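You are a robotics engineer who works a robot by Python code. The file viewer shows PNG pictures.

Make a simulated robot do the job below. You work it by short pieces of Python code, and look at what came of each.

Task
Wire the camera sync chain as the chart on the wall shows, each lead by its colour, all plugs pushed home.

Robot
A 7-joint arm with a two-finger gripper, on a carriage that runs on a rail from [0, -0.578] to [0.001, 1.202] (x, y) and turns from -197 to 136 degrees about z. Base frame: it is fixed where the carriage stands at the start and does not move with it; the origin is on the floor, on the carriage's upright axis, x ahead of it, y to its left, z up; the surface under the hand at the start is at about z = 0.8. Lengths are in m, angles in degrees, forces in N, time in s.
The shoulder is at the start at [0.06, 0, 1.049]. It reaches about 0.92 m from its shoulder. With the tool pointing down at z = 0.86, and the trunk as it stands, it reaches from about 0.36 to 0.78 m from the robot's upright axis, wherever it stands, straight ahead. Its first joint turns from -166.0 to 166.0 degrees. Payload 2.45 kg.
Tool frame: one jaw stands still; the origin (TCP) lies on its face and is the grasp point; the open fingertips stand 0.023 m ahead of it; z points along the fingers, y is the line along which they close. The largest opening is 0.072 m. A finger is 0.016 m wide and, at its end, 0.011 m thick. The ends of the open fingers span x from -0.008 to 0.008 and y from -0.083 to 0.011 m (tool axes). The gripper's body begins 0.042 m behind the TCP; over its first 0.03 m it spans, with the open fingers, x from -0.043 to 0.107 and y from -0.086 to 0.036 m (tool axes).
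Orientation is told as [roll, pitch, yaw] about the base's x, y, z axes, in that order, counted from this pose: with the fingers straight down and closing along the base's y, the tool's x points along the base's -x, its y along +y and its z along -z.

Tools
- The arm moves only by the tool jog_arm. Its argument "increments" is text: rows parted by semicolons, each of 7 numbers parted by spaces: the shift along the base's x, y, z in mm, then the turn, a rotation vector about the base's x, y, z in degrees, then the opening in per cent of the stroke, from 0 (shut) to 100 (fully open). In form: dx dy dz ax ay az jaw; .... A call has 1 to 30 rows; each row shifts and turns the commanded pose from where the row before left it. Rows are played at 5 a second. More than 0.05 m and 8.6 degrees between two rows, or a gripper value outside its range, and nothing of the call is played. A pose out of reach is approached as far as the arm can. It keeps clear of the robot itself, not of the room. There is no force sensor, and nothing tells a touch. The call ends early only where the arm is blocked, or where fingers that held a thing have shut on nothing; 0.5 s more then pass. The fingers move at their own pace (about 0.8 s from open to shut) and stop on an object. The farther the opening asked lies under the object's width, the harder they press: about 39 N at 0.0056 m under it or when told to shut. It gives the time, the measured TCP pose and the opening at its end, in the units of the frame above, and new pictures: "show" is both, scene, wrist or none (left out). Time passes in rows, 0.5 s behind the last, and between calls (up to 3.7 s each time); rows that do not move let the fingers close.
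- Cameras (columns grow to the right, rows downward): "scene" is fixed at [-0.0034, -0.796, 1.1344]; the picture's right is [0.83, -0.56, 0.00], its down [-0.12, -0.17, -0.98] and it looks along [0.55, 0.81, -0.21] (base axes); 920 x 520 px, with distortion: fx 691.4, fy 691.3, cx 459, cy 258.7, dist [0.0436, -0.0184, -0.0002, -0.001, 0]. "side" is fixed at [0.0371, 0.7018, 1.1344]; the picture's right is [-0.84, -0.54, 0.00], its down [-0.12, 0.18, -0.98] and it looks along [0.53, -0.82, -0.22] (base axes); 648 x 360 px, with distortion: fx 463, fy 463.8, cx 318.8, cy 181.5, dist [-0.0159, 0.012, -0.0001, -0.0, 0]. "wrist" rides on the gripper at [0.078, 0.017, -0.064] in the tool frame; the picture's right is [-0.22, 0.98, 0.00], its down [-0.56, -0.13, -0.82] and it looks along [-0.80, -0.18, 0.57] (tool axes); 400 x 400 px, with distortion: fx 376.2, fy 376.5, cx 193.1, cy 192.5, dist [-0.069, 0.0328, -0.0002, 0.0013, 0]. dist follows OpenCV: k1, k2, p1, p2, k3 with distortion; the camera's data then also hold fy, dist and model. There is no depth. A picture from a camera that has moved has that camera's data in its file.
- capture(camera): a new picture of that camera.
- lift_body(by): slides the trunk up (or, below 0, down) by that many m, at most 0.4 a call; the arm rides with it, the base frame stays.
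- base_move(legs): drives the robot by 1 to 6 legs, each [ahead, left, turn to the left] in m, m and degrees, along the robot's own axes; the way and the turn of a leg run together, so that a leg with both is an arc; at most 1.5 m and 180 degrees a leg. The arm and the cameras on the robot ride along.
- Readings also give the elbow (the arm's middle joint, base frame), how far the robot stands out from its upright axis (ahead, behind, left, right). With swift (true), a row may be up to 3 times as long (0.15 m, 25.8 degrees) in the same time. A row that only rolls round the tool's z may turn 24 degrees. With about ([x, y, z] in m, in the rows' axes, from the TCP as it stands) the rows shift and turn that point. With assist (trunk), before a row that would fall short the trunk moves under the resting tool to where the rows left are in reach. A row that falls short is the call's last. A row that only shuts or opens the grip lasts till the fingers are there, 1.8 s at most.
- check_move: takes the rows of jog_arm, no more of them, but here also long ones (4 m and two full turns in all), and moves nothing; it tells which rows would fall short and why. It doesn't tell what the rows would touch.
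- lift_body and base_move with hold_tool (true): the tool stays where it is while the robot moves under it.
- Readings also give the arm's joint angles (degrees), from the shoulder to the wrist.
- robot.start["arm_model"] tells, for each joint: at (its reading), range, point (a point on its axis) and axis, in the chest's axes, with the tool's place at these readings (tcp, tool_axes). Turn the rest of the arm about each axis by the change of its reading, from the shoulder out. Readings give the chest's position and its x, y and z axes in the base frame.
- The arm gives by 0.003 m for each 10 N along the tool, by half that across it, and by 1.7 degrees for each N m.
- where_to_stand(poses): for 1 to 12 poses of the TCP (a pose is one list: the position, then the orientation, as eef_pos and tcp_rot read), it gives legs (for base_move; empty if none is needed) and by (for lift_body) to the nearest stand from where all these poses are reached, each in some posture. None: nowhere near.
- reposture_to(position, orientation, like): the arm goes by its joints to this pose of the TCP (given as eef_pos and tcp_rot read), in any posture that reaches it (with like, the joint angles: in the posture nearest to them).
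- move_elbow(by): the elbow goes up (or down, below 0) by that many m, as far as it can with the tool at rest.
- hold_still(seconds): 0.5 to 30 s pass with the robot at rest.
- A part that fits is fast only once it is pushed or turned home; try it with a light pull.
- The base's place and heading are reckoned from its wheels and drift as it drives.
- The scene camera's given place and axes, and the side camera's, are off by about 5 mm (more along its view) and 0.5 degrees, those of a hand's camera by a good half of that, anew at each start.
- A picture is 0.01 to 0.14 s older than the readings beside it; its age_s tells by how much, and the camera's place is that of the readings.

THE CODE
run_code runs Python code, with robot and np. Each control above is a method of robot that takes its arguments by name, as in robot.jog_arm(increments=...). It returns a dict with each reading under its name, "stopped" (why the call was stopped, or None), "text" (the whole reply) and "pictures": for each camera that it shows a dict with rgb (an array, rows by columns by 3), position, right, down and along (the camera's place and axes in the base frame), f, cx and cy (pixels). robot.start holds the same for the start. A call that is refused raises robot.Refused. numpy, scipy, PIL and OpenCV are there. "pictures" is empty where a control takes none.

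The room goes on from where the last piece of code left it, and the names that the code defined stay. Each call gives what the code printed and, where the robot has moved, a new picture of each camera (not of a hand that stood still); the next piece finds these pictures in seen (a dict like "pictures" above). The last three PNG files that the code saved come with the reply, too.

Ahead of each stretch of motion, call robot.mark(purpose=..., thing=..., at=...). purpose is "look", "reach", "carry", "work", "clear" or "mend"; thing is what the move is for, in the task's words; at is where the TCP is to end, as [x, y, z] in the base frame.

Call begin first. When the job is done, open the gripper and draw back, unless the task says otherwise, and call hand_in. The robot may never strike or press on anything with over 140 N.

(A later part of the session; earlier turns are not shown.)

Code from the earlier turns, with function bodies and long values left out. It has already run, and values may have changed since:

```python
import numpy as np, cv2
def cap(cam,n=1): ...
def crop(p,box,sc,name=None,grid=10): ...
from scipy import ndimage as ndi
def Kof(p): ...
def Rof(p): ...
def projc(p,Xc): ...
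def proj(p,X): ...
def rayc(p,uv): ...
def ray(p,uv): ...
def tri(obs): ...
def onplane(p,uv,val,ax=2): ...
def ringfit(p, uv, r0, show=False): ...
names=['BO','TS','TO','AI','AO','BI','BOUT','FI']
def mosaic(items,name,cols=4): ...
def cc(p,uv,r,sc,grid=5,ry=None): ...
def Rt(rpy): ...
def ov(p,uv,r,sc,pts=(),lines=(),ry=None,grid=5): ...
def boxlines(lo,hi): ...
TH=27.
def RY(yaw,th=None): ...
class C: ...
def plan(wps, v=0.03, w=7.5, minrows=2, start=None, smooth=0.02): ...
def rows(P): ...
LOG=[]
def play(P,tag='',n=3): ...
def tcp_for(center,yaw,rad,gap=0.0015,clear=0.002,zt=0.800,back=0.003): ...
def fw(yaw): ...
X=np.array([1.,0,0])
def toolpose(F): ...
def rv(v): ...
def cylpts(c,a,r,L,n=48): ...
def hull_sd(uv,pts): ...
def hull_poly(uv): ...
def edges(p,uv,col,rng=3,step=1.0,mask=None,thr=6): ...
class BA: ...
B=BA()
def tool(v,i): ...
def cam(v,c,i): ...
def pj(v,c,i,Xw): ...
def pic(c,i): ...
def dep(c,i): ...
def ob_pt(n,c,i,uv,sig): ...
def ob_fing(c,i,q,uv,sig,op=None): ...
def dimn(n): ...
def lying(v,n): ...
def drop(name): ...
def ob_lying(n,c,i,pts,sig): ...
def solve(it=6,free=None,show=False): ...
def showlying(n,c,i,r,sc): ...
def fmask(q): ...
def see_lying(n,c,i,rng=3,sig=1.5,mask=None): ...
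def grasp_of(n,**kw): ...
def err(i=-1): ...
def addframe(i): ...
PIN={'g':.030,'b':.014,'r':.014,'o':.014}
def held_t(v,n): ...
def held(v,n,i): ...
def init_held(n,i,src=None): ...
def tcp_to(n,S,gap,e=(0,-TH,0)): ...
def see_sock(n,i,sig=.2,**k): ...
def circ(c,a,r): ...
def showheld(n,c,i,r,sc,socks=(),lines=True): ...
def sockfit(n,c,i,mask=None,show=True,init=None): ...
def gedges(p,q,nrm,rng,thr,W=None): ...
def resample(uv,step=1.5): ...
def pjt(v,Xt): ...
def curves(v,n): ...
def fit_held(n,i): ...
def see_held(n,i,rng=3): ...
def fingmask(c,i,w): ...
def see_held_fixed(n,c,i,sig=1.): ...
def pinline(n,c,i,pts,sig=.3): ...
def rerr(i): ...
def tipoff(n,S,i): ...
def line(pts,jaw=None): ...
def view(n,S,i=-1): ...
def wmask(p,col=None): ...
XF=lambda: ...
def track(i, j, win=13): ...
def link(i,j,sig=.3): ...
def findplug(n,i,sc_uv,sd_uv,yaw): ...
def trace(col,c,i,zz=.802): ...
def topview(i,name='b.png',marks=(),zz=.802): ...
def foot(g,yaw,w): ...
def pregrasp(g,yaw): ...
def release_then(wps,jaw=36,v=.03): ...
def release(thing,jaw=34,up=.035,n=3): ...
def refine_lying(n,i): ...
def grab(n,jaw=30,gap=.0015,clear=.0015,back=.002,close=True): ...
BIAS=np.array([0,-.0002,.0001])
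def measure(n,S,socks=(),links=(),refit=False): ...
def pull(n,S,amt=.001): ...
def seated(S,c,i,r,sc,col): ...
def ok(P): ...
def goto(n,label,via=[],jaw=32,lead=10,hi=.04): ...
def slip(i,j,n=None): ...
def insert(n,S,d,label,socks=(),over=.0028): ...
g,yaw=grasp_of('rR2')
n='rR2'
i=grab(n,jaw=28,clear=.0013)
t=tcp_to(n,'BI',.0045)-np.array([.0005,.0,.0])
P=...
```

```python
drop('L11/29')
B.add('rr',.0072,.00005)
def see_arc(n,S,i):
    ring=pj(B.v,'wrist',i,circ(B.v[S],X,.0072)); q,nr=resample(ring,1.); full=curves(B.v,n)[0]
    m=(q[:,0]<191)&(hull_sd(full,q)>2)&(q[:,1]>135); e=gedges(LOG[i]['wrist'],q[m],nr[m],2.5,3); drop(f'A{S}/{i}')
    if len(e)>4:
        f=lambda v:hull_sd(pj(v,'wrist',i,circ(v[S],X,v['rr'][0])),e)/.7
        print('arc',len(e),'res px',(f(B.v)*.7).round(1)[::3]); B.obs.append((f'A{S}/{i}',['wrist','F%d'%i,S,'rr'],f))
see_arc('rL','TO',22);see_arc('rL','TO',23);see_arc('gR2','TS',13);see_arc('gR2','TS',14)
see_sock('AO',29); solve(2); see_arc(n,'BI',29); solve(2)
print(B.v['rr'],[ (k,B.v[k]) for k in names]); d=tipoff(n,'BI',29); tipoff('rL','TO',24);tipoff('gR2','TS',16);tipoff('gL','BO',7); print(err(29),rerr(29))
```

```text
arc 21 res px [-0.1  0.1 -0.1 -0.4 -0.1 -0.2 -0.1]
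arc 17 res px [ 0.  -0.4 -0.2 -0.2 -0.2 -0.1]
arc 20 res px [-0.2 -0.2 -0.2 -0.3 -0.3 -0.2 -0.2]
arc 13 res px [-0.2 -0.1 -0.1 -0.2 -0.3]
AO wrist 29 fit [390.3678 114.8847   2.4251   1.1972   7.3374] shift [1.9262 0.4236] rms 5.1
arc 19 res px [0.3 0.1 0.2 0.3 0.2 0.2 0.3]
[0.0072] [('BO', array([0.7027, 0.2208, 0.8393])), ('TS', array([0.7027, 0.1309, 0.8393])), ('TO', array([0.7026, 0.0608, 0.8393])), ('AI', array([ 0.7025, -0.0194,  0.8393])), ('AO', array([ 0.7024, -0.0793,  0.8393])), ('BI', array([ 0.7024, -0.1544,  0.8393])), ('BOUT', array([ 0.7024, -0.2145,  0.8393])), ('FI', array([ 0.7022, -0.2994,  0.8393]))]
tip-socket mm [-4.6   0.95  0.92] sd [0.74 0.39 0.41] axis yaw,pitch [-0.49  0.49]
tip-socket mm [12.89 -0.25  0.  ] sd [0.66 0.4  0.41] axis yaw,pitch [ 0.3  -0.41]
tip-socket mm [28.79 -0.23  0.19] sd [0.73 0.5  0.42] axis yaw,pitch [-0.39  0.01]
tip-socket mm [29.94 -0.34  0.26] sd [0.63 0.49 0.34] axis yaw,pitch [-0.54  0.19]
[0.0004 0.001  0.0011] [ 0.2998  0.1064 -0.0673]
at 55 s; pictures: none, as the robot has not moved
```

```python
def measure(n,S,socks=(),links=(),refit=False,arc=True):
    i=len(LOG)-1; err(i)
    for s_ in socks: see_sock(s_,i)
    solve(2,free=['F%d'%i])
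    for k in links:
        if len(track(k,i)[0])>=4: link(k,i)
    if refit: fit_held(n,i)
    if arc and (socks or refit): see_arc(n,S,i)
    solve(2); print('err',(err(i)*1000).round(2),rerr(i).round(2)); d=tipoff(n,S,i); view(n,S); return d
def insert(n,S,d,label,socks=(),over=.0026):
    C.n=n; i0=len(LOG)-1; b=C.p-(d-BIAS); L=PIN[n[0]]
    robot.mark(purpose='work',thing=label,at=(b+X*L).tolist())
    play(line([b+X*(d[0]+.001),b+X*min(d[0]+.0022,-.001),b+X*.001,b+X*.004]),'in '+S,4); d1=measure(n,S,socks,[i0]); sl=slip(i0,i0+1)
    if abs(d1[0]-.004)>.0013 or sl>1.2: print('NOT FREE'); return False
    play(line([b+X*q for q in [.008,.0115,.014,L+over,L+over]]),'home '+S,4); d2=measure(n,S,(),[i0,i0+1]); sl=slip(i0,i0+2)
    return abs(d2[0]-.0133)<.0012 and sl<3
good=insert(n,'BI',d,'push red plug home in CAMERA B IN',['BOUT']); print(good)
if good: pull(n,'BI',.0012)
```

```text
in BI rows 4 stopped None t 56.2 cmd [ 0.6649 -0.1498  0.8582] [  0. -27.   0.] read [0.6653, -0.1478, 0.8585] [0.5, -26.9, -0.3] d(mm) [0.4 2.  0.3] open 0.0103 q [25.1, 51.9, 13.6, 96.8, -17.6, 7.8, -5.7]
frame 30
BOUT wrist 30 fit [ 54.9505 162.1715   2.4205   1.0509   7.2125] shift [3.3725 0.693 ] rms 5.0
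link 29 30 38 rms px 0.08
arc 19 res px [-0.  -0.   0.5  0.2  0.2 -0.  -0. ]
err [0.59 1.34 1.08] [ 0.32  0.14 -0.04]
tip-socket mm [ 4.06 -0.03  0.09] sd [0.73 0.39 0.41] axis yaw,pitch [-0.43  0.47]
slip px [-0.03 -0.02]
home BI rows 5 stopped None t 57.4 cmd [ 0.6775 -0.1498  0.8582] [  0. -27.   0.] read [0.6748, -0.1487, 0.8603] [0.4, -26.6, -0.3] d(mm) [-2.7  1.1  2.1] open 0.0103 q [24.4, 52.7, 13.5, 94.4, -17.9, 9.8, -6.1]
frame 31
link 29 31 34 rms px 0.1
link 30 31 37 rms px 0.09
err [-2.61  1.25  1.24] [0.13 0.39 0.01]
tip-socket mm [13.44 -0.12  0.1 ] sd [0.72 0.39 0.41] axis yaw,pitch [-0.39  0.21]
slip px [-0.05  0.  ]
True
pull BI rows 3 stopped None t 58.0 cmd [ 0.6737 -0.1498  0.8582] [  0. -27.   0.] read [0.6747, -0.1487, 0.86] [0.2, -27.0, -0.1] d(mm) [1.  1.1 1.8] open 0.0103 q [24.4, 52.6, 13.3, 94.8, -17.7, 8.9, -5.9]
frame 32
link 31 32 45 rms px 0.04
tip-socket mm [13.44 -0.13  0.09] sd [0.72 0.39 0.41] axis yaw,pitch [-0.41  0.2 ]
tip-socket mm [13.46 -0.12  0.14] sd [0.72 0.39 0.41] axis yaw,pitch [-0.41  0.64]
moved back mm -0.02 err [1.0043 1.2644 0.9452]
at 58 s; pictures: scene, wrist, side, a.png
```

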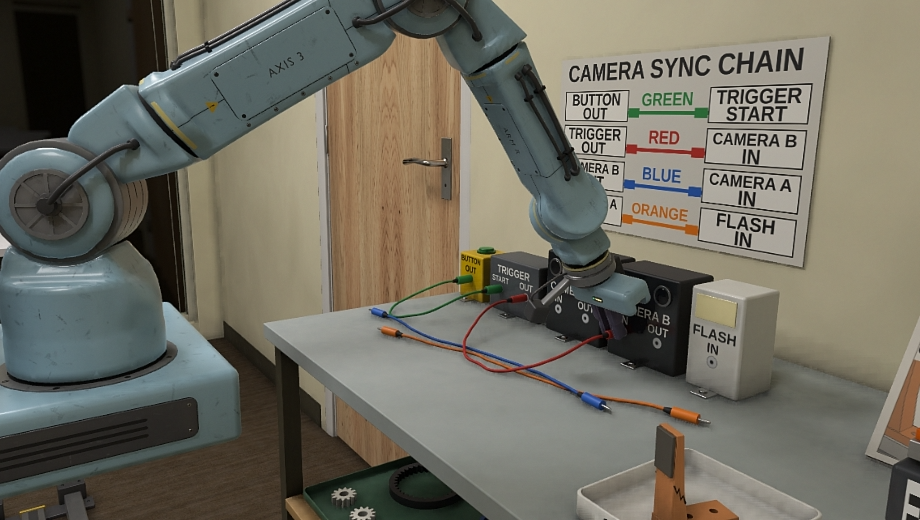

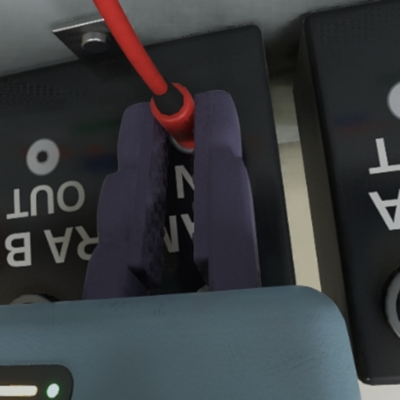

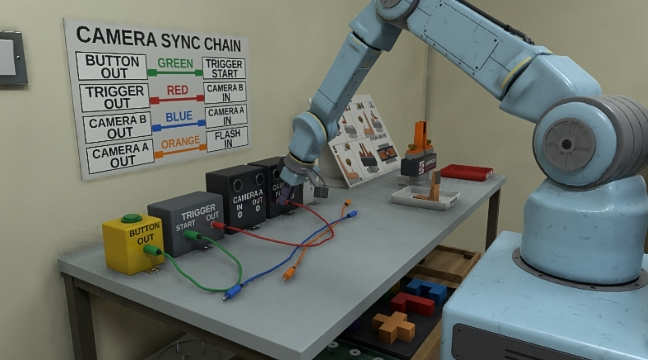

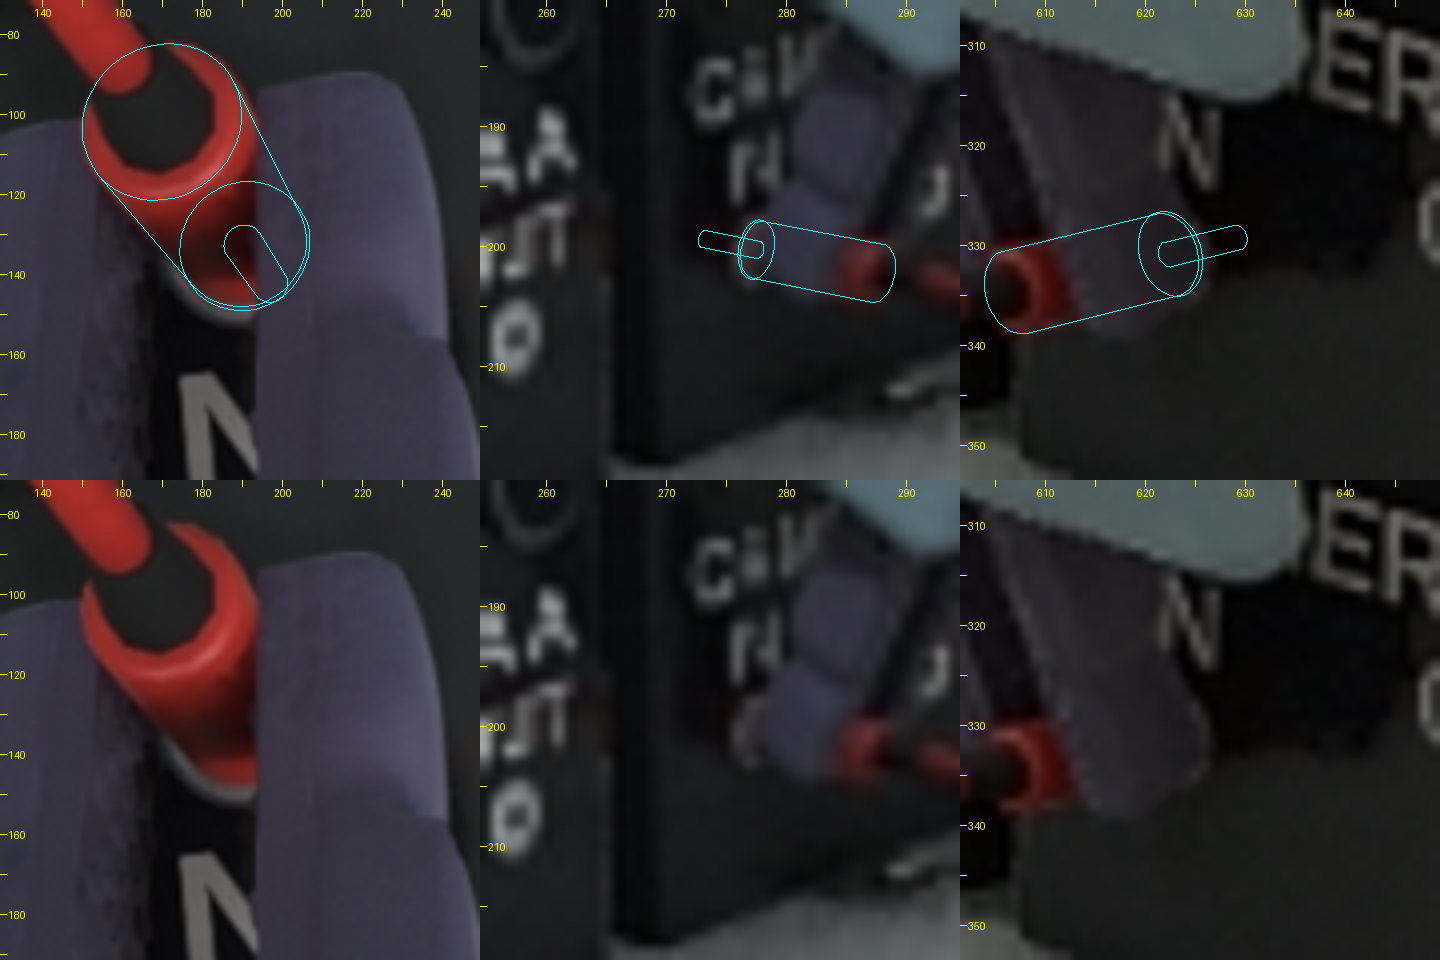

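```python
i=len(LOG)-1
findplug('bR2',i,(593,401),(352.7,213.5),-88)
findplug('bL2',i,(377,313),(232,291),100)
g,yaw=grasp_of('bR2',back=.002); g2,yaw2=grasp_of('bL2',back=.002)
def camfoot(g,yaw): return [np.array([[x,y,z] for x,y,z in((.07,.002,-.06),(.107,.002,-.075),(.107,.036,-.075),(.07,.036,-.06),(.07,.002,-.06))])@RY(yaw).T+g]
print(camfoot(g,yaw), np.array([.09,.02,-.057])@RY(yaw).T+g)
topview(i,marks=foot(g,yaw,.02)+camfoot(g,yaw)+foot(g2,yaw2,.02))
def cable3d(col,i):
    rs={}
    for c in('scene','side'):
        p=pic(c,i); hsv=cv2.cvtColor(p['rgb'],cv2.COLOR_RGB2HSV); h=hsv[...,0].astype(int)*2
        hm={'g':(h>105)&(h<165),'b':(h>205)&(h<240),'r':(h>345)|(h<10),'o':(h>16)&(h<34)}[col]
        m=hm&(hsv[...,1]>110)&(hsv[...,2]>45); roi=np.zeros(m.shape,np.uint8)
        cv2.fillConvexPoly(roi,cv2.convexHull(proj(p,[[x,y,z] for x in(.42,.7) for y in(-.36,.25) for z in(.8,.8+(x>.6)*.05)]).astype(np.int32)),1)
        rs[c]=(p,ndi.distance_transform_edt(~(m&(roi>0))))
    G=np.stack(np.meshgrid(np.arange(.42,.68,.002),np.arange(-.36,.25,.003),np.arange(.802,.86,.002),indexing='ij'),-1).reshape(-1,3)
    for p,D in rs.values():
        u=proj(p,G); G=G[ndi.map_coordinates(D,[u[:,1],u[:,0]],order=1,cval=9)<.3]
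    return G
W=cable3d('r',i)
for x in np.arange(.50,.66,.02):
    for sel in (W[:,1]<-.06,W[:,1]>-.06):
        w=W[(abs(W[:,0]-x)<.003)&sel]
        if len(w): print(round(x,2),np.median(w,0),w[:,2].max(),len(w))
L=[pj(B.v,'scene',i,np.c_[f[:,:2],np.full(5,.802)]) for f in foot(g,yaw,.02)]
L2=[pj(B.v,'side',i,np.c_[f[:,:2],np.full(5,.802)]) for f in foot(g,yaw,.02)]
mosaic([ov(LOG[i]['scene'],(595,398),40,8,[],L),ov(LOG[i]['side'],(348,214),20,16,[],L2)],'a.png')
W=cable3d('o',i); W=W[W[:,2]<.805]
for y in np.arange(-.27,-.21,.01):
    w=W[abs(W[:,1]-y)<.002]
    if len(w): print('orange',round(y,3),w[:,0].min(),w[:,0].max())
print(foot(g,yaw,.02))
```

```text
(array([ 0.5495, -0.2528,  0.806 ]), [array([-0.06,  0.12]), array([-0.03, -0.06])])
bR2 [ 0.552  -0.2504] -91.81796215053976 [0.0003 0.0004 0.0274]
(array([0.5075, 0.2151, 0.8056]), [array([ 0.47, -0.83]), array([0.46, 0.94])])
bL2 [0.5095 0.2127] 101.09299503119925 [0.0003 0.0006 0.0304]
[array([[ 0.5645, -0.1488,  0.8476],
       [ 0.5658, -0.1091,  0.8442],
       [ 0.5998, -0.1102,  0.8442],
       [ 0.5985, -0.1499,  0.8476],
       [ 0.5645, -0.1488,  0.8476]])] [ 0.583  -0.133   0.8359]
0.5 [ 0.5   -0.066  0.812] 0.8140000000000001 12
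0.5 [ 0.5    -0.0585  0.824 ] 0.8380000000000001 2
0.52 [ 0.52  -0.108  0.802] 0.804 11
0.52 [ 0.521 -0.027  0.804] 0.8580000000000001 10
0.54 [ 0.542 -0.129  0.81 ] 0.81 5
0.56 [0.56  0.018 0.816] 0.8160000000000001 5
0.58 [0.58  0.033 0.822] 0.8220000000000001 1
0.6 [ 0.598 -0.153  0.826] 0.8260000000000001 1
0.6 [0.599 0.045 0.828] 0.8280000000000001 2
0.62 [ 0.618 -0.153  0.834] 0.8340000000000001 1
0.62 [0.62  0.054 0.834] 0.8340000000000001 3
0.64 [ 0.64  -0.153  0.838] 0.8400000000000001 17
0.64 [0.64  0.057 0.838] 0.8400000000000001 11
0.66 [ 0.658 -0.156  0.84 ] 0.8400000000000001 3
0.66 [0.658 0.06  0.84 ] 0.8420000000000001 6
orange -0.27 0.5900000000000001 0.5900000000000001
orange -0.26 0.5840000000000001 0.5840000000000001
orange -0.25 0.5780000000000001 0.5780000000000001
[array([[ 0.5591, -0.2559,  0.8091],
       [ 0.5596, -0.2417,  0.8018],
       [ 0.5706, -0.242 ,  0.8018],
       [ 0.5701, -0.2562,  0.8091],
       [ 0.5591, -0.2559,  0.8091]]), array([[ 0.5281, -0.2549,  0.8091],
       [ 0.5286, -0.2407,  0.8018],
       [ 0.5396, -0.241 ,  0.8018],
       [ 0.5391, -0.2553,  0.8091],
       [ 0.5281, -0.2549,  0.8091]])]
at 58 s; pictures: b.png, a.png
```

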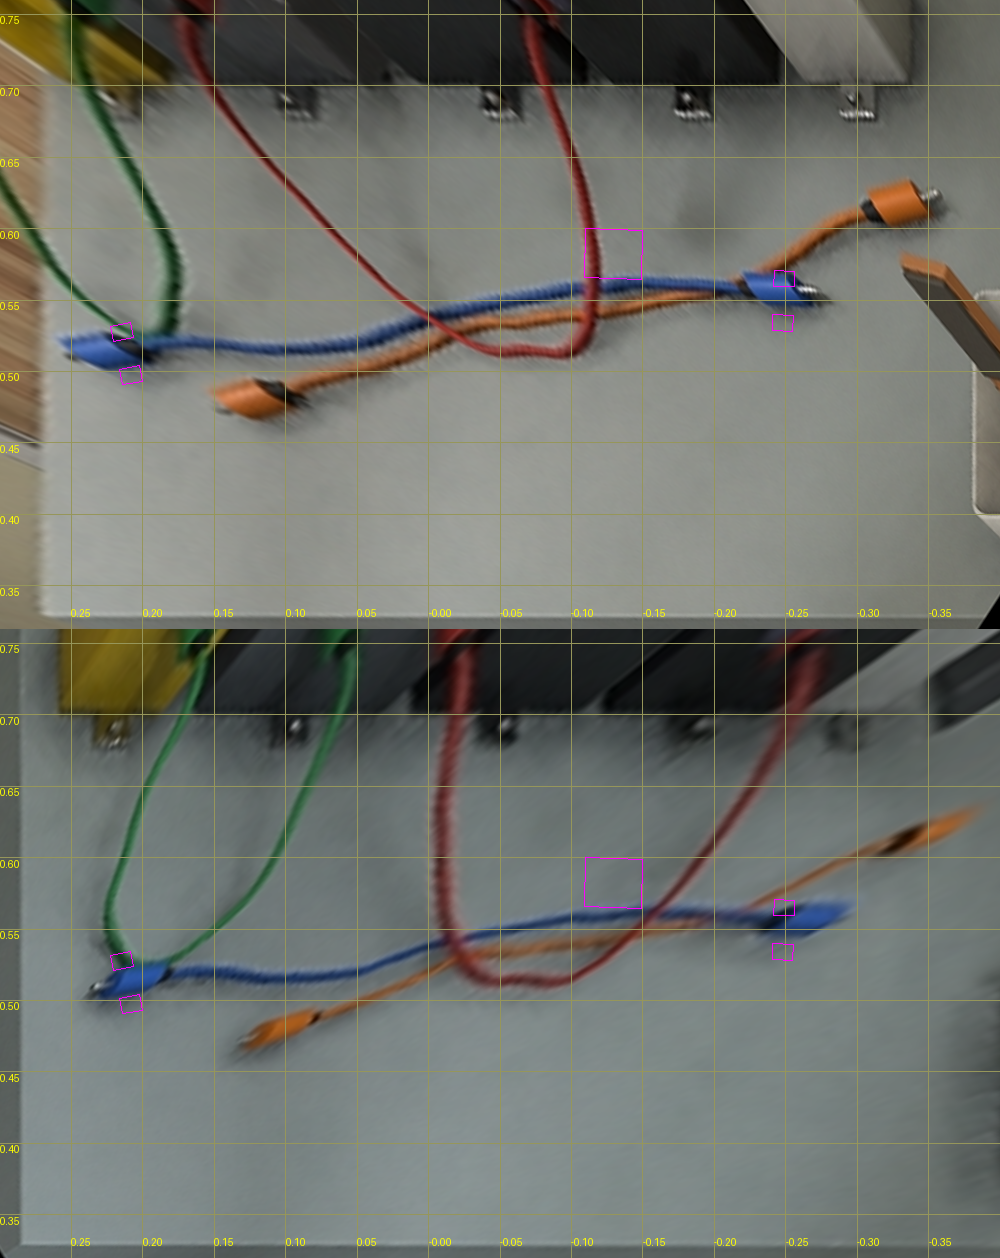

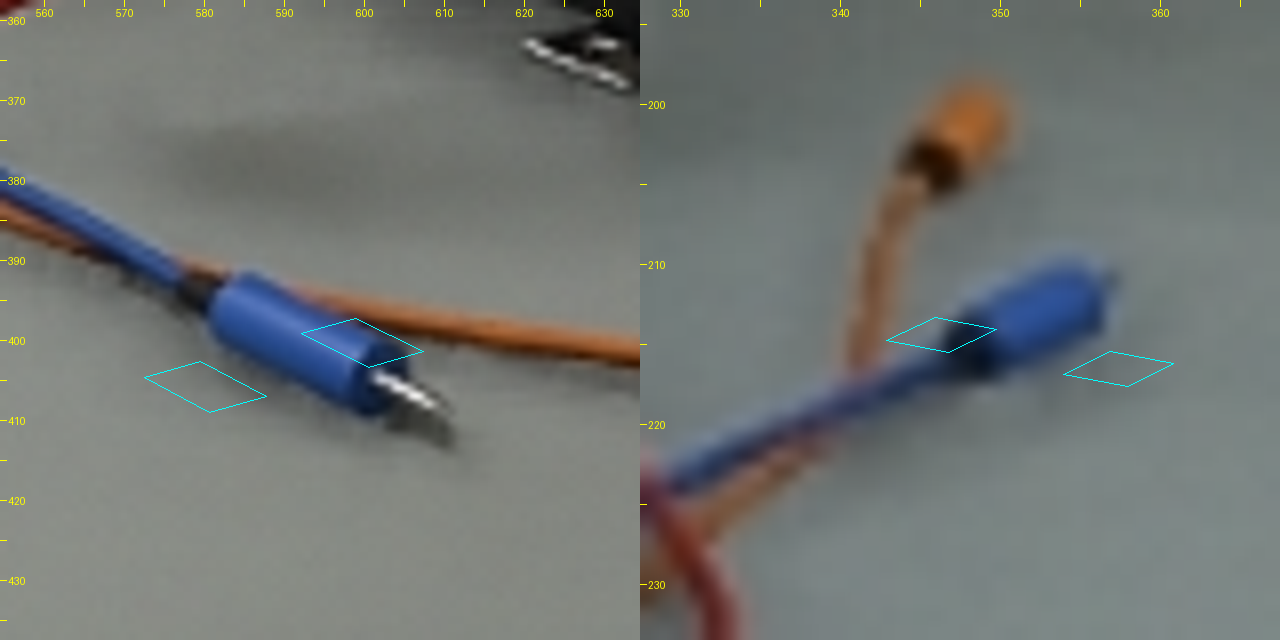

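```python
F=release('red lead plug in CAMERA B IN',jaw=32); err()
i=goto('bR2','blue lead, right plug',lead=6,hi=.032)
mosaic([showlying('bR2','wrist',i,80,3),seated('BI','side',i-1,20,12,'r'),seated('BI','scene',i-1,20,12,'r'),cc(LOG[i-1]['wrist'],(180,60),60,4,10)],'a.png',2)
g,yaw=grasp_of('bR2',back=.001,gap=.0012)
ov(LOG[i]['wrist'],(190,90),90,5,[],[pj(B.v,'wrist',i,np.c_[f[:,:2],np.full(5,.802)]) for f in foot(g,yaw,.02)],grid=10).save('b.png')
```

```text
release rows 4 stopped None t 59.4 cmd [ 0.6578 -0.1468  0.8893] [  0. -27.   0.] read [0.6592, -0.1454, 0.8915] [0.2, -27.2, -0.2] d(mm) [1.4 1.4 2.2] open 0.0236 q [25.4, 47.8, 14.2, 99.0, -17.5, 9.7, -6.1]
frame 33
pre bR2 rows 15 stopped None t 62.9 cmd [ 0.5662 -0.2208  0.8475] [  0.    -27.    -91.818] read [0.5667, -0.2197, 0.8497] [0.3, -26.8, -92.1] d(mm) [0.5 1.1 2.2] open 0.0236 q [-12.6, 59.5, -42.5, 100.8, 15.5, 28.3, 53.6]
frame 34
[0.001  0.0004 0.0019] [ 0.2058 -0.1741  0.0293]
bR2 [ 0.5519 -0.2506] -91.30241211227789 [0.0003 0.0004 0.0086] err [0.0009 0.0007 0.0015]
at 63 s; pictures: scene, wrist, side, a.png, b.png
```

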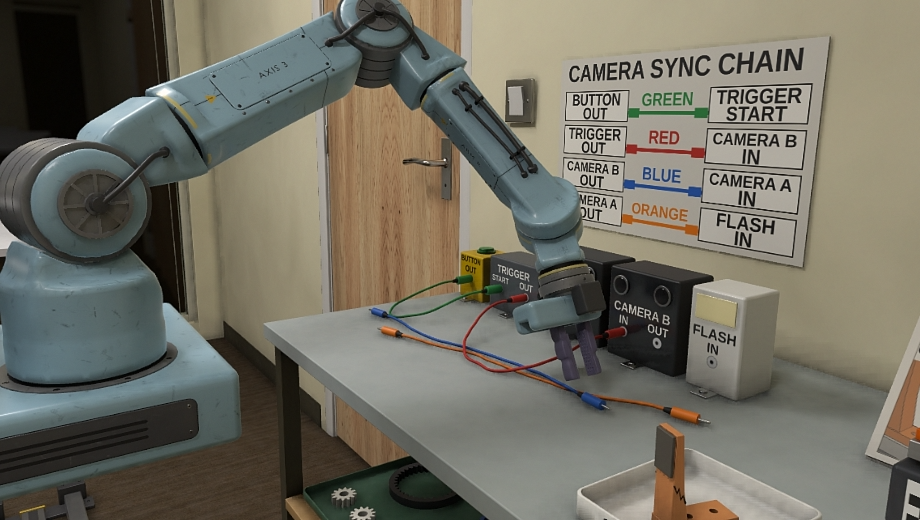

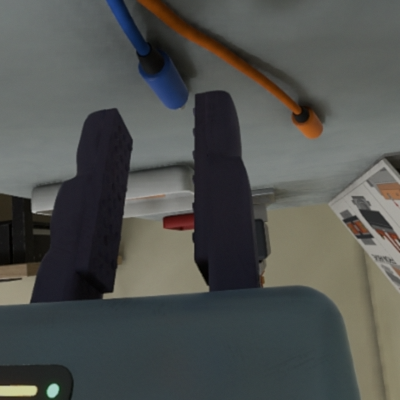

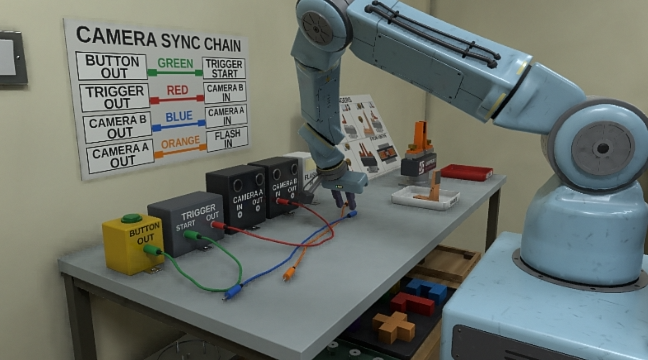

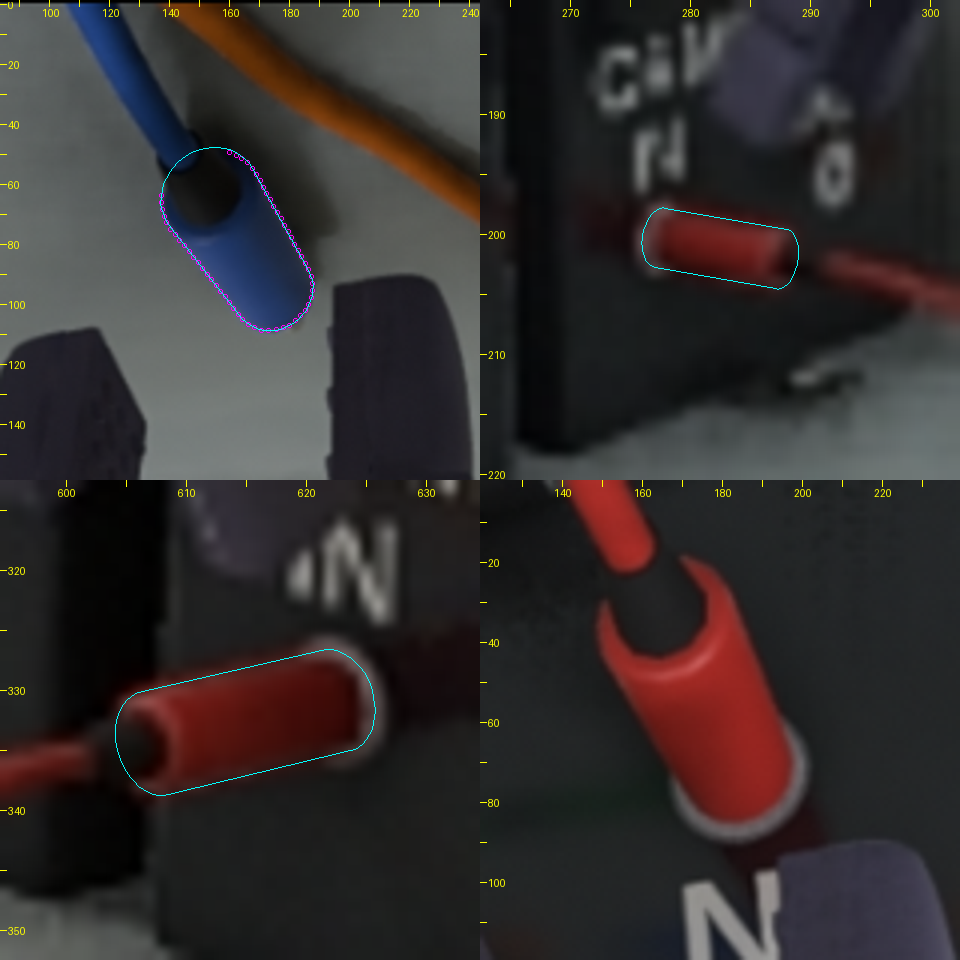

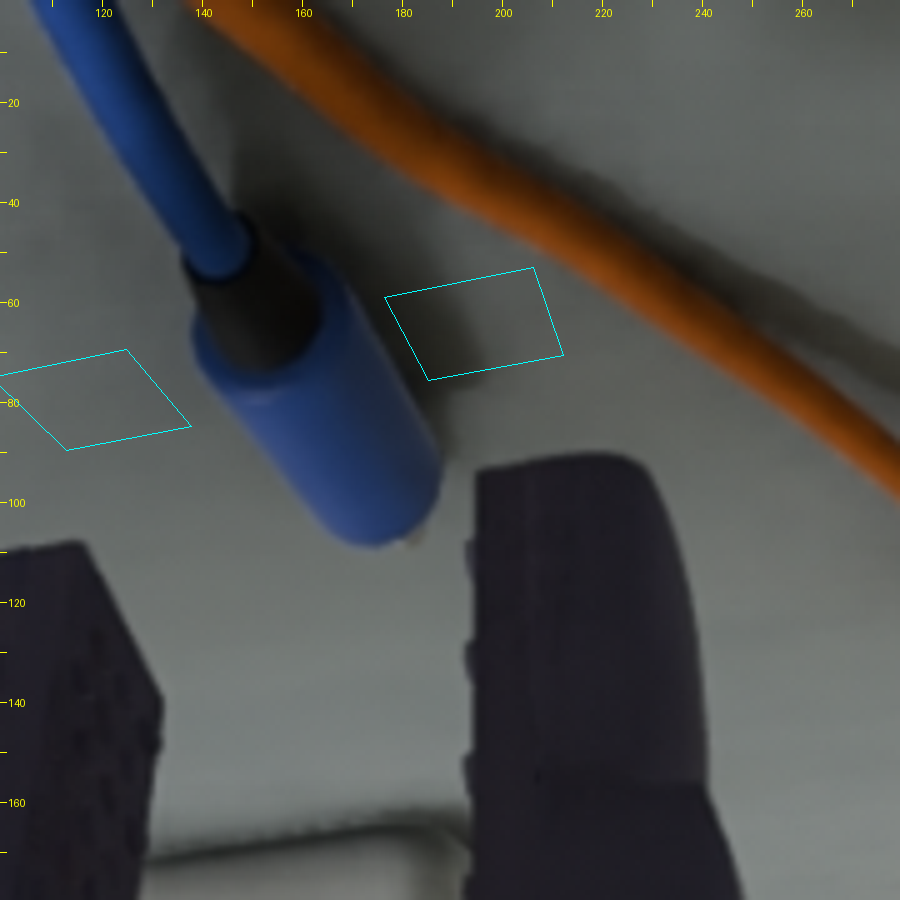

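```python
n='bR2';C.n=n
see_lying('oR','wrist',34); solve(2,free=['F34','oR','bR2'])
i=grab(n,jaw=28,clear=.0012,back=.0012,gap=.0012); print(rerr(i)); init_held(n,i); fit_held(n,i); see_held_fixed(n,'scene',i); solve(2); print(B.v['H'+n])
assert .009<LOG[i]['r']['opening']<.012 and abs(B.v['H'+n][3])<.04
t=tcp_to(n,'BOUT',.0045)-np.array([.0005,.0012,.0011]); print(t)
P=plan([(C.p+np.array([.004,.003,.028]),(0,-TH,C.e[2]+8),0),(t-X*.014,(0,-TH,-2),0),(t,(0,-TH,0),0)],v=.02,smooth=.012)
assert ok(P)
robot.mark(purpose='carry',thing='blue lead plug to CAMERA B OUT',at=t.tolist())
F=play(P,'pre BOUT',4); d=measure(n,'BOUT',['FI'],[29,30,33],refit=True); slip(i,i+1)
```

```text
grab bR2 rows 7 stopped None t 64.9 cmd [ 0.5583 -0.2402  0.8237] [  0.     -27.     -91.2906] read [0.5586, -0.2388, 0.8253] [0.4, -26.8, -91.5] d(mm) [0.3 1.4 1.6] open 0.01 q [-9.1, 61.3, -39.9, 101.2, 17.2, 23.7, 52.7]
frame 35
[-0.0002  0.0024  0.001 ]
[ 0.3351 -0.1264 -0.0236]
held [ 0.0128 -0.0058 -0.0188  0.      0.    ]
held [ 0.0127 -0.0054 -0.0191  0.0063 -0.0089] [0.0008 0.0002 0.0003 0.0106 0.0099]
[ 0.0128 -0.0054 -0.0191  0.0081 -0.0075]
[ 0.6555 -0.2099  0.8571]
pre BOUT rows 15 stopped None t 68.3 cmd [ 0.6555 -0.2099  0.8571] [  0. -27.   0.] read [0.6567, -0.2096, 0.8593] [0.0, -26.9, -0.2] d(mm) [1.2 0.3 2.2] open 0.01 q [34.6, 53.5, 19.0, 94.5, -24.7, 11.0, -8.0]
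frame 36
FI wrist 36 fit [ 21.2766 174.1225   2.3759   0.978    6.1577] shift [ 0.0236 -2.7811] rms 11.0
link 29 36 15 rms px 0.12
link 30 36 13 rms px 0.1
link 33 36 11 rms px 1.4
held [ 0.0129 -0.0054 -0.0192  0.0084 -0.0098] [0.0005 0.0001 0.0001 0.0085 0.0077]
arc 5 res px [ 0.9 -2.1]
err [-0.   -0.56  1.35] [-0.09  0.09 -0.03]
tip-socket mm [-5.13 -1.82  0.13] sd [0.69 0.42 0.43] axis yaw,pitch [-0.59  0.37]
slip px [ 0.16 -0.24]
at 68 s; pictures: scene, wrist, side, a.png
```

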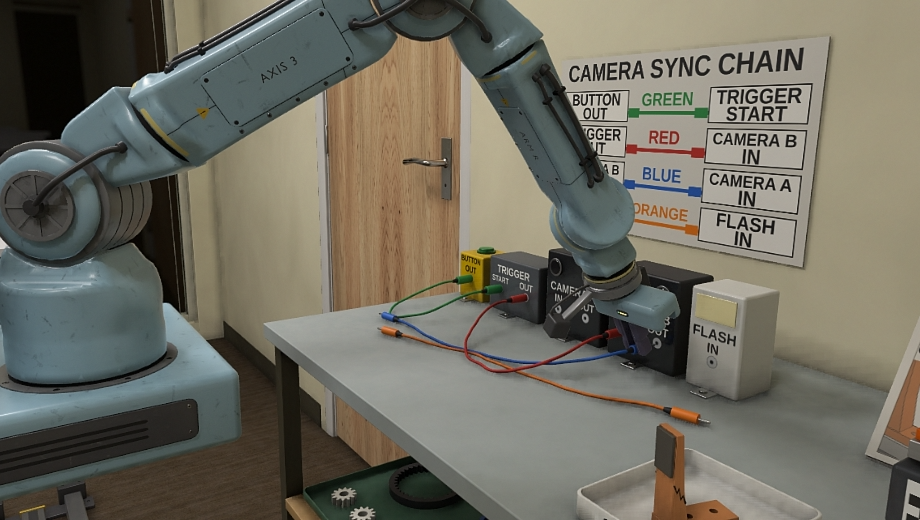

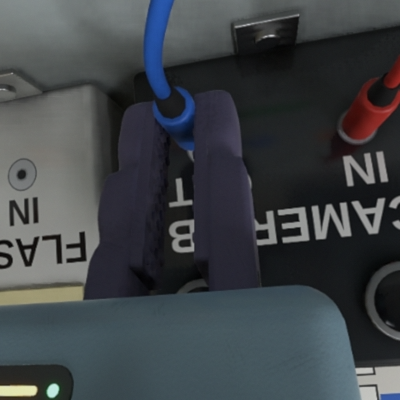

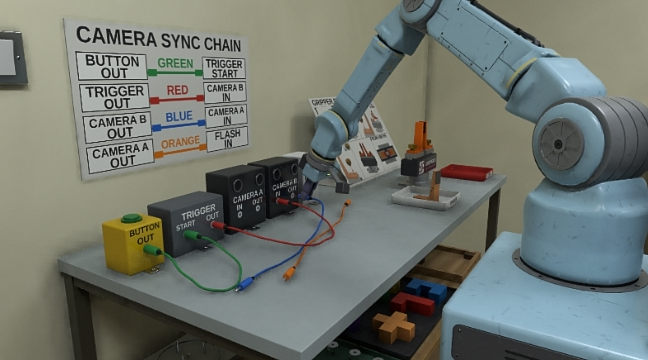

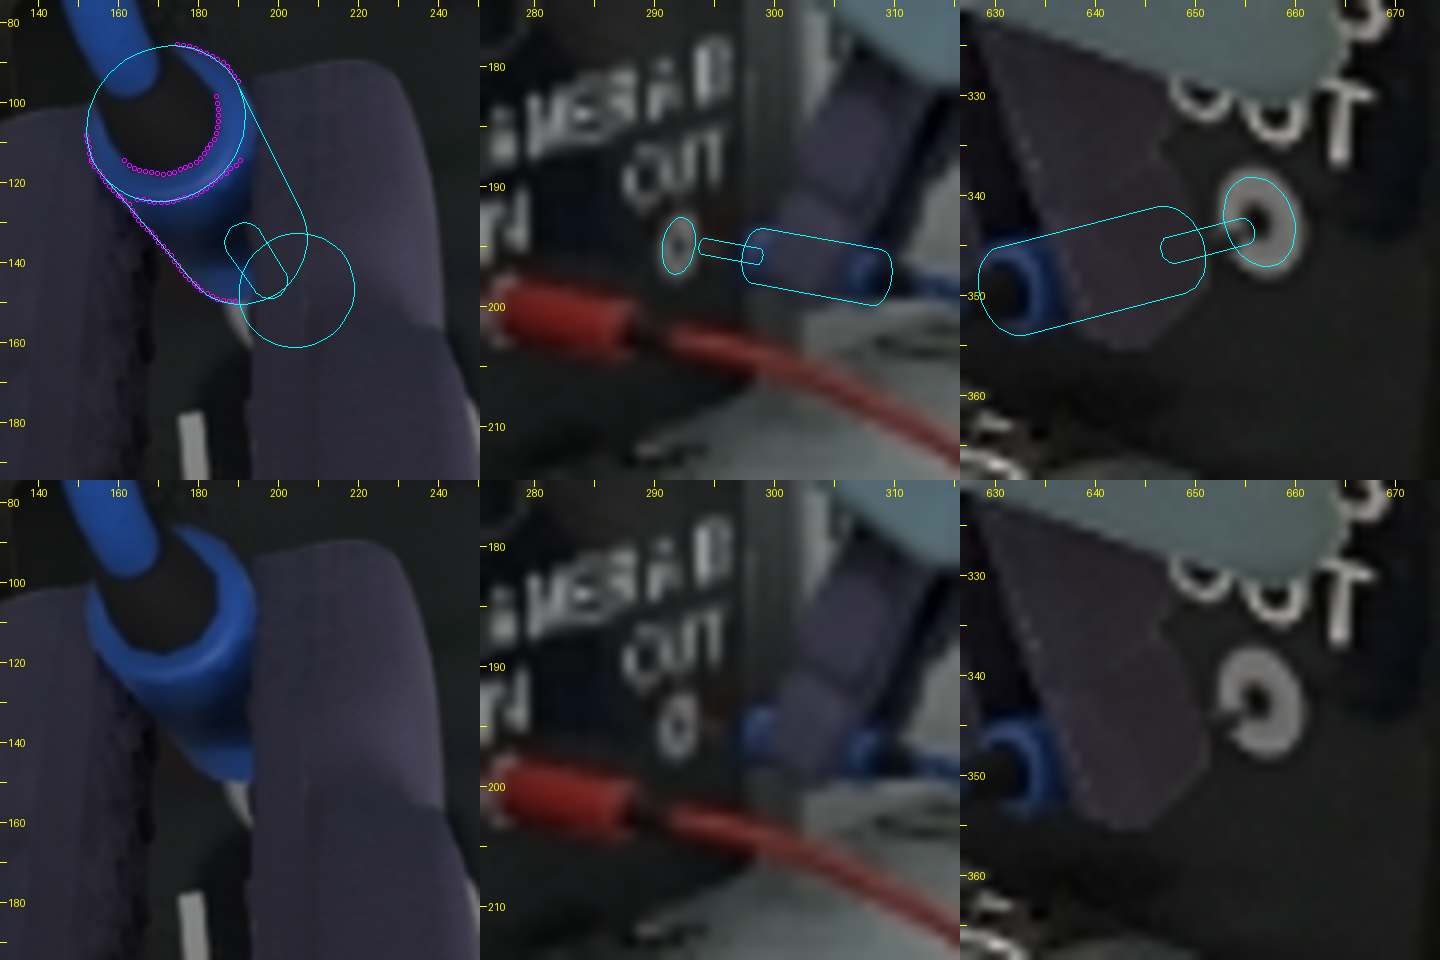

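```python
drop('ABOUT/36'); solve(2); d=tipoff(n,'BOUT',36)
def centre(n,S,d,socks):
    i=len(LOG)-1; b=C.p-(d-BIAS)-X*.002
    play(line([(C.p+b)/2,b]),'centre '+S,4); return measure(n,S,socks,[i])
def finish(n,S,d,label,socks):
    if np.linalg.norm((d-BIAS)[1:])>.0015:
        d=centre(n,S,d,socks)
        if np.linalg.norm((d-BIAS)[1:])>.0008: print('STILL OFF'); return False
    good=insert(n,S,d,label,socks); print('good',good)
    if good: return pull(n,S,.0012)<.0003
    return False
held_ok=finish(n,'BOUT',d,'push blue plug home in CAMERA B OUT',['FI']); print(held_ok)
topview(len(LOG)-1)
```

```text
tip-socket mm [-5.11 -1.9   0.12] sd [0.69 0.43 0.43] axis yaw,pitch [-0.6   0.36]
centre BOUT rows 2 stopped None t 69.0 cmd [ 0.6586 -0.2082  0.8571] [  0. -27.   0.] read [0.6583, -0.2066, 0.8598] [0.0, -26.9, -0.3] d(mm) [-0.3  1.6  2.7] open 0.01 q [34.1, 53.6, 18.8, 94.0, -24.6, 11.3, -7.8]
frame 37
FI wrist 37 fit [ 12.242  171.7616   2.4022   0.97     6.3304] shift [1.4408 3.7759] rms 9.7
link 36 37 55 rms px 0.07
arc 18 res px [0.5 0.7 0.5 0.4 0.5 0.4]
err [-0.05  0.64  2.4 ] [-0.08  0.07 -0.21]
tip-socket mm [-2.24  0.95  1.12] sd [0.69 0.41 0.43] axis yaw,pitch [-0.75  0.41]
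STILL OFF
False
at 69 s; pictures: scene, wrist, side, a.png, b.png
```

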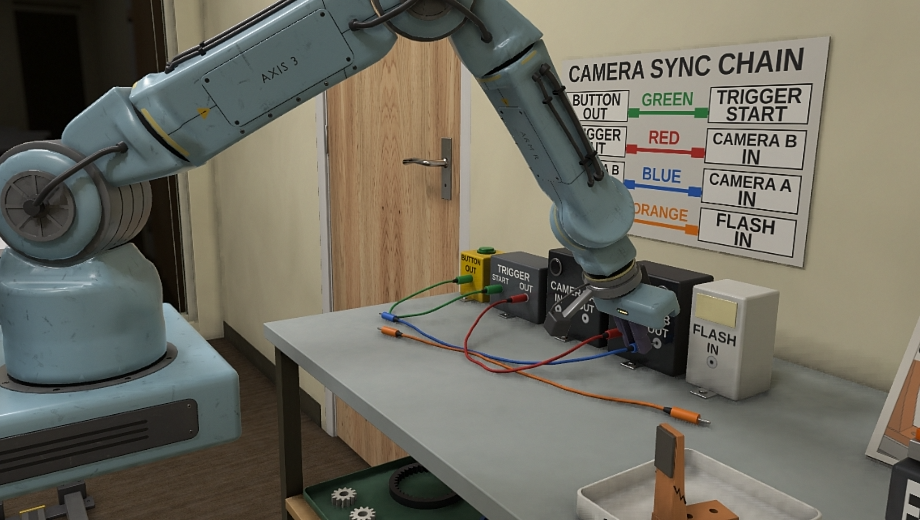

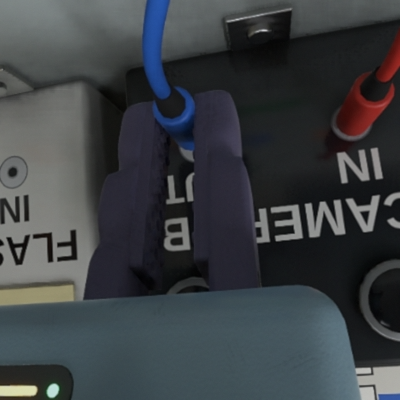

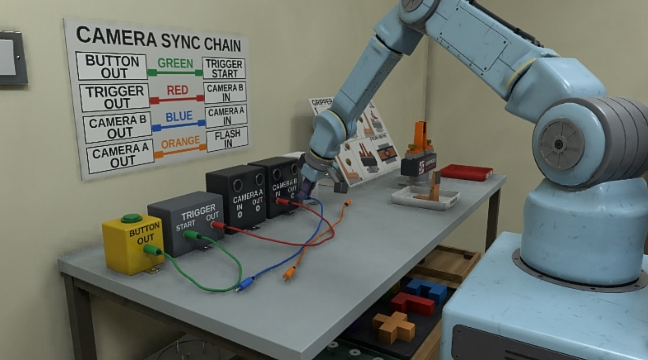

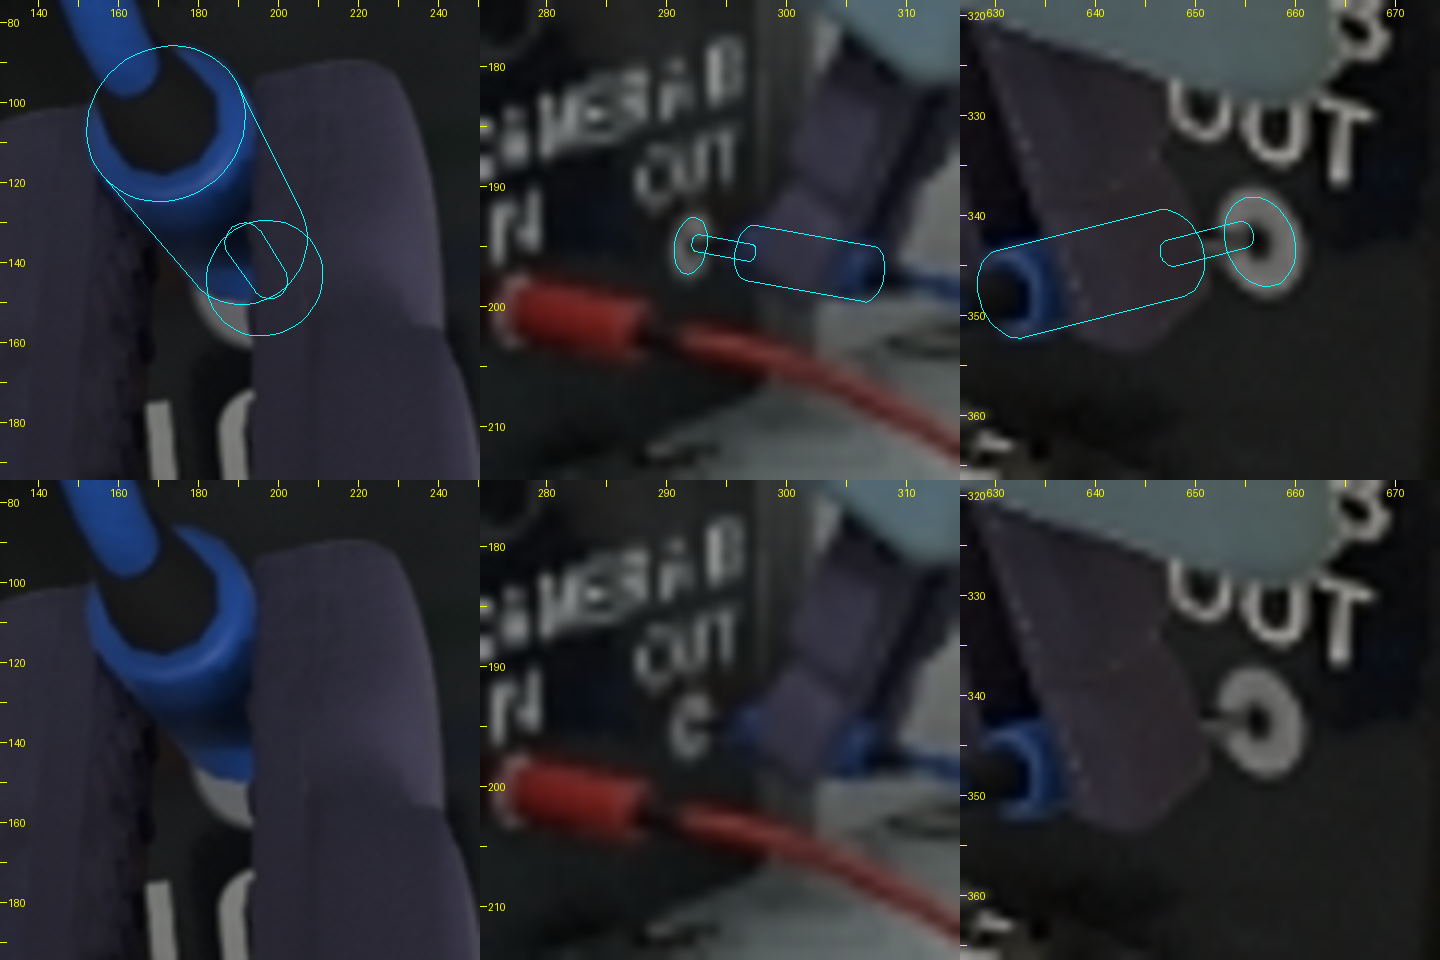

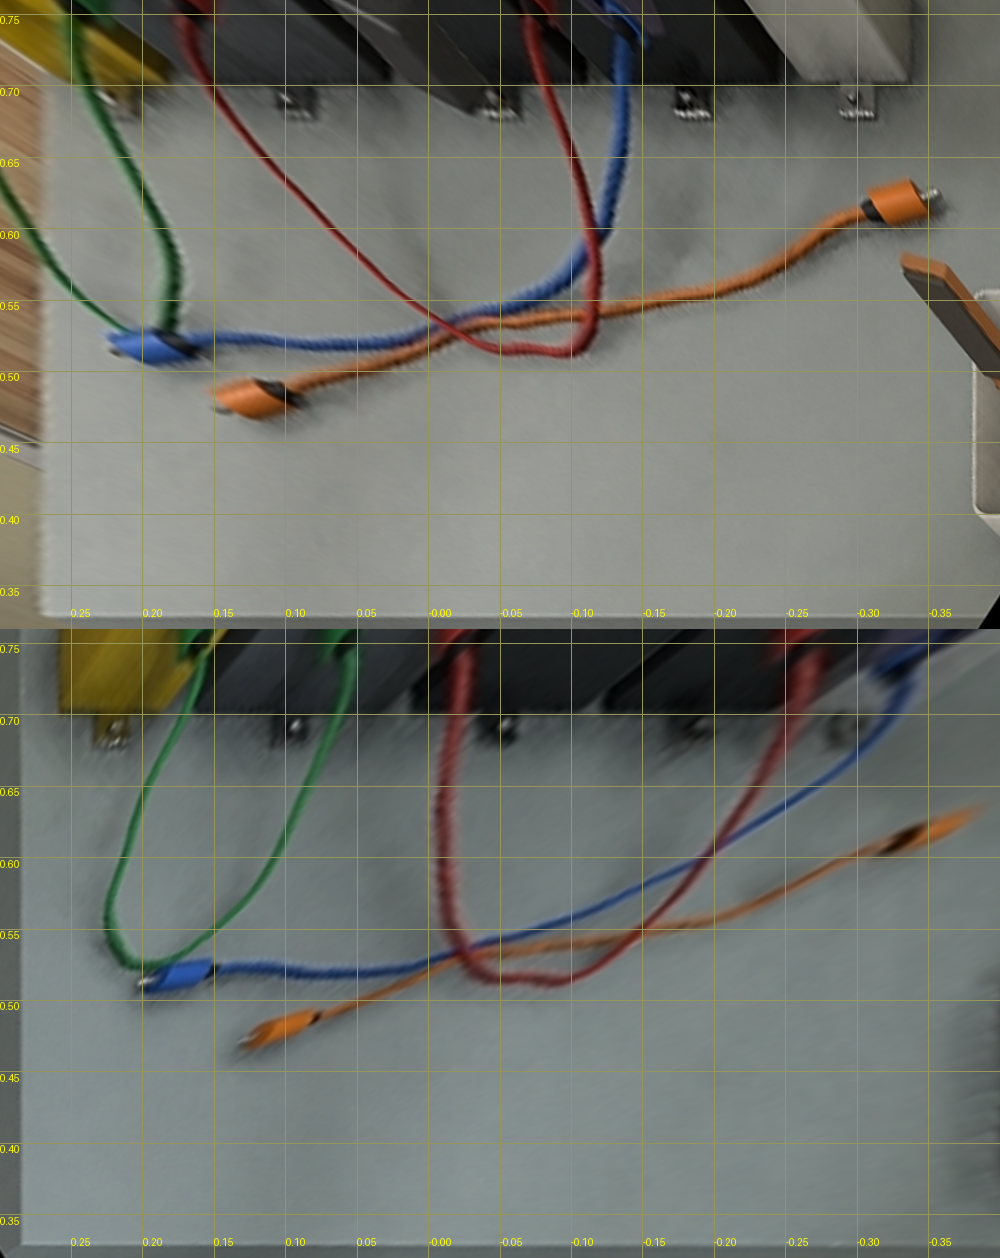

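```python
i=len(LOG)-1; b=C.p-(d-BIAS)*np.array([1,.85,.85])-X*.0012
play(line([b]),'centre2',4); d=measure(n,'BOUT',['FI'],[i])
```

```text
centre2 rows 1 stopped None t 69.7 cmd [ 0.6625 -0.2067  0.8571] [  0. -27.   0.] read [0.6617, -0.2075, 0.8588] [0.1, -26.9, -0.4] d(mm) [-0.8 -0.8  1.7] open 0.01 q [33.7, 53.9, 18.7, 93.3, -24.6, 11.8, -7.8]
frame 38
FI wrist 38 fit [  6.1501 171.9332   2.3886   0.9809   6.4593] shift [ 0.3912 -0.8034] rms 9.7
link 37 38 54 rms px 0.07
arc 25 res px [ 0.1  0.3  0.2  0.2  0.   0.1 -0.1 -0.1  0.1]
err [-0.46 -0.05  1.79] [-0.09  0.1  -0.31]
tip-socket mm [1.23 1.61 0.49] sd [0.68 0.41 0.42] axis yaw,pitch [-0.85  0.38]
at 70 s; pictures: scene, wrist, side, a.png
```

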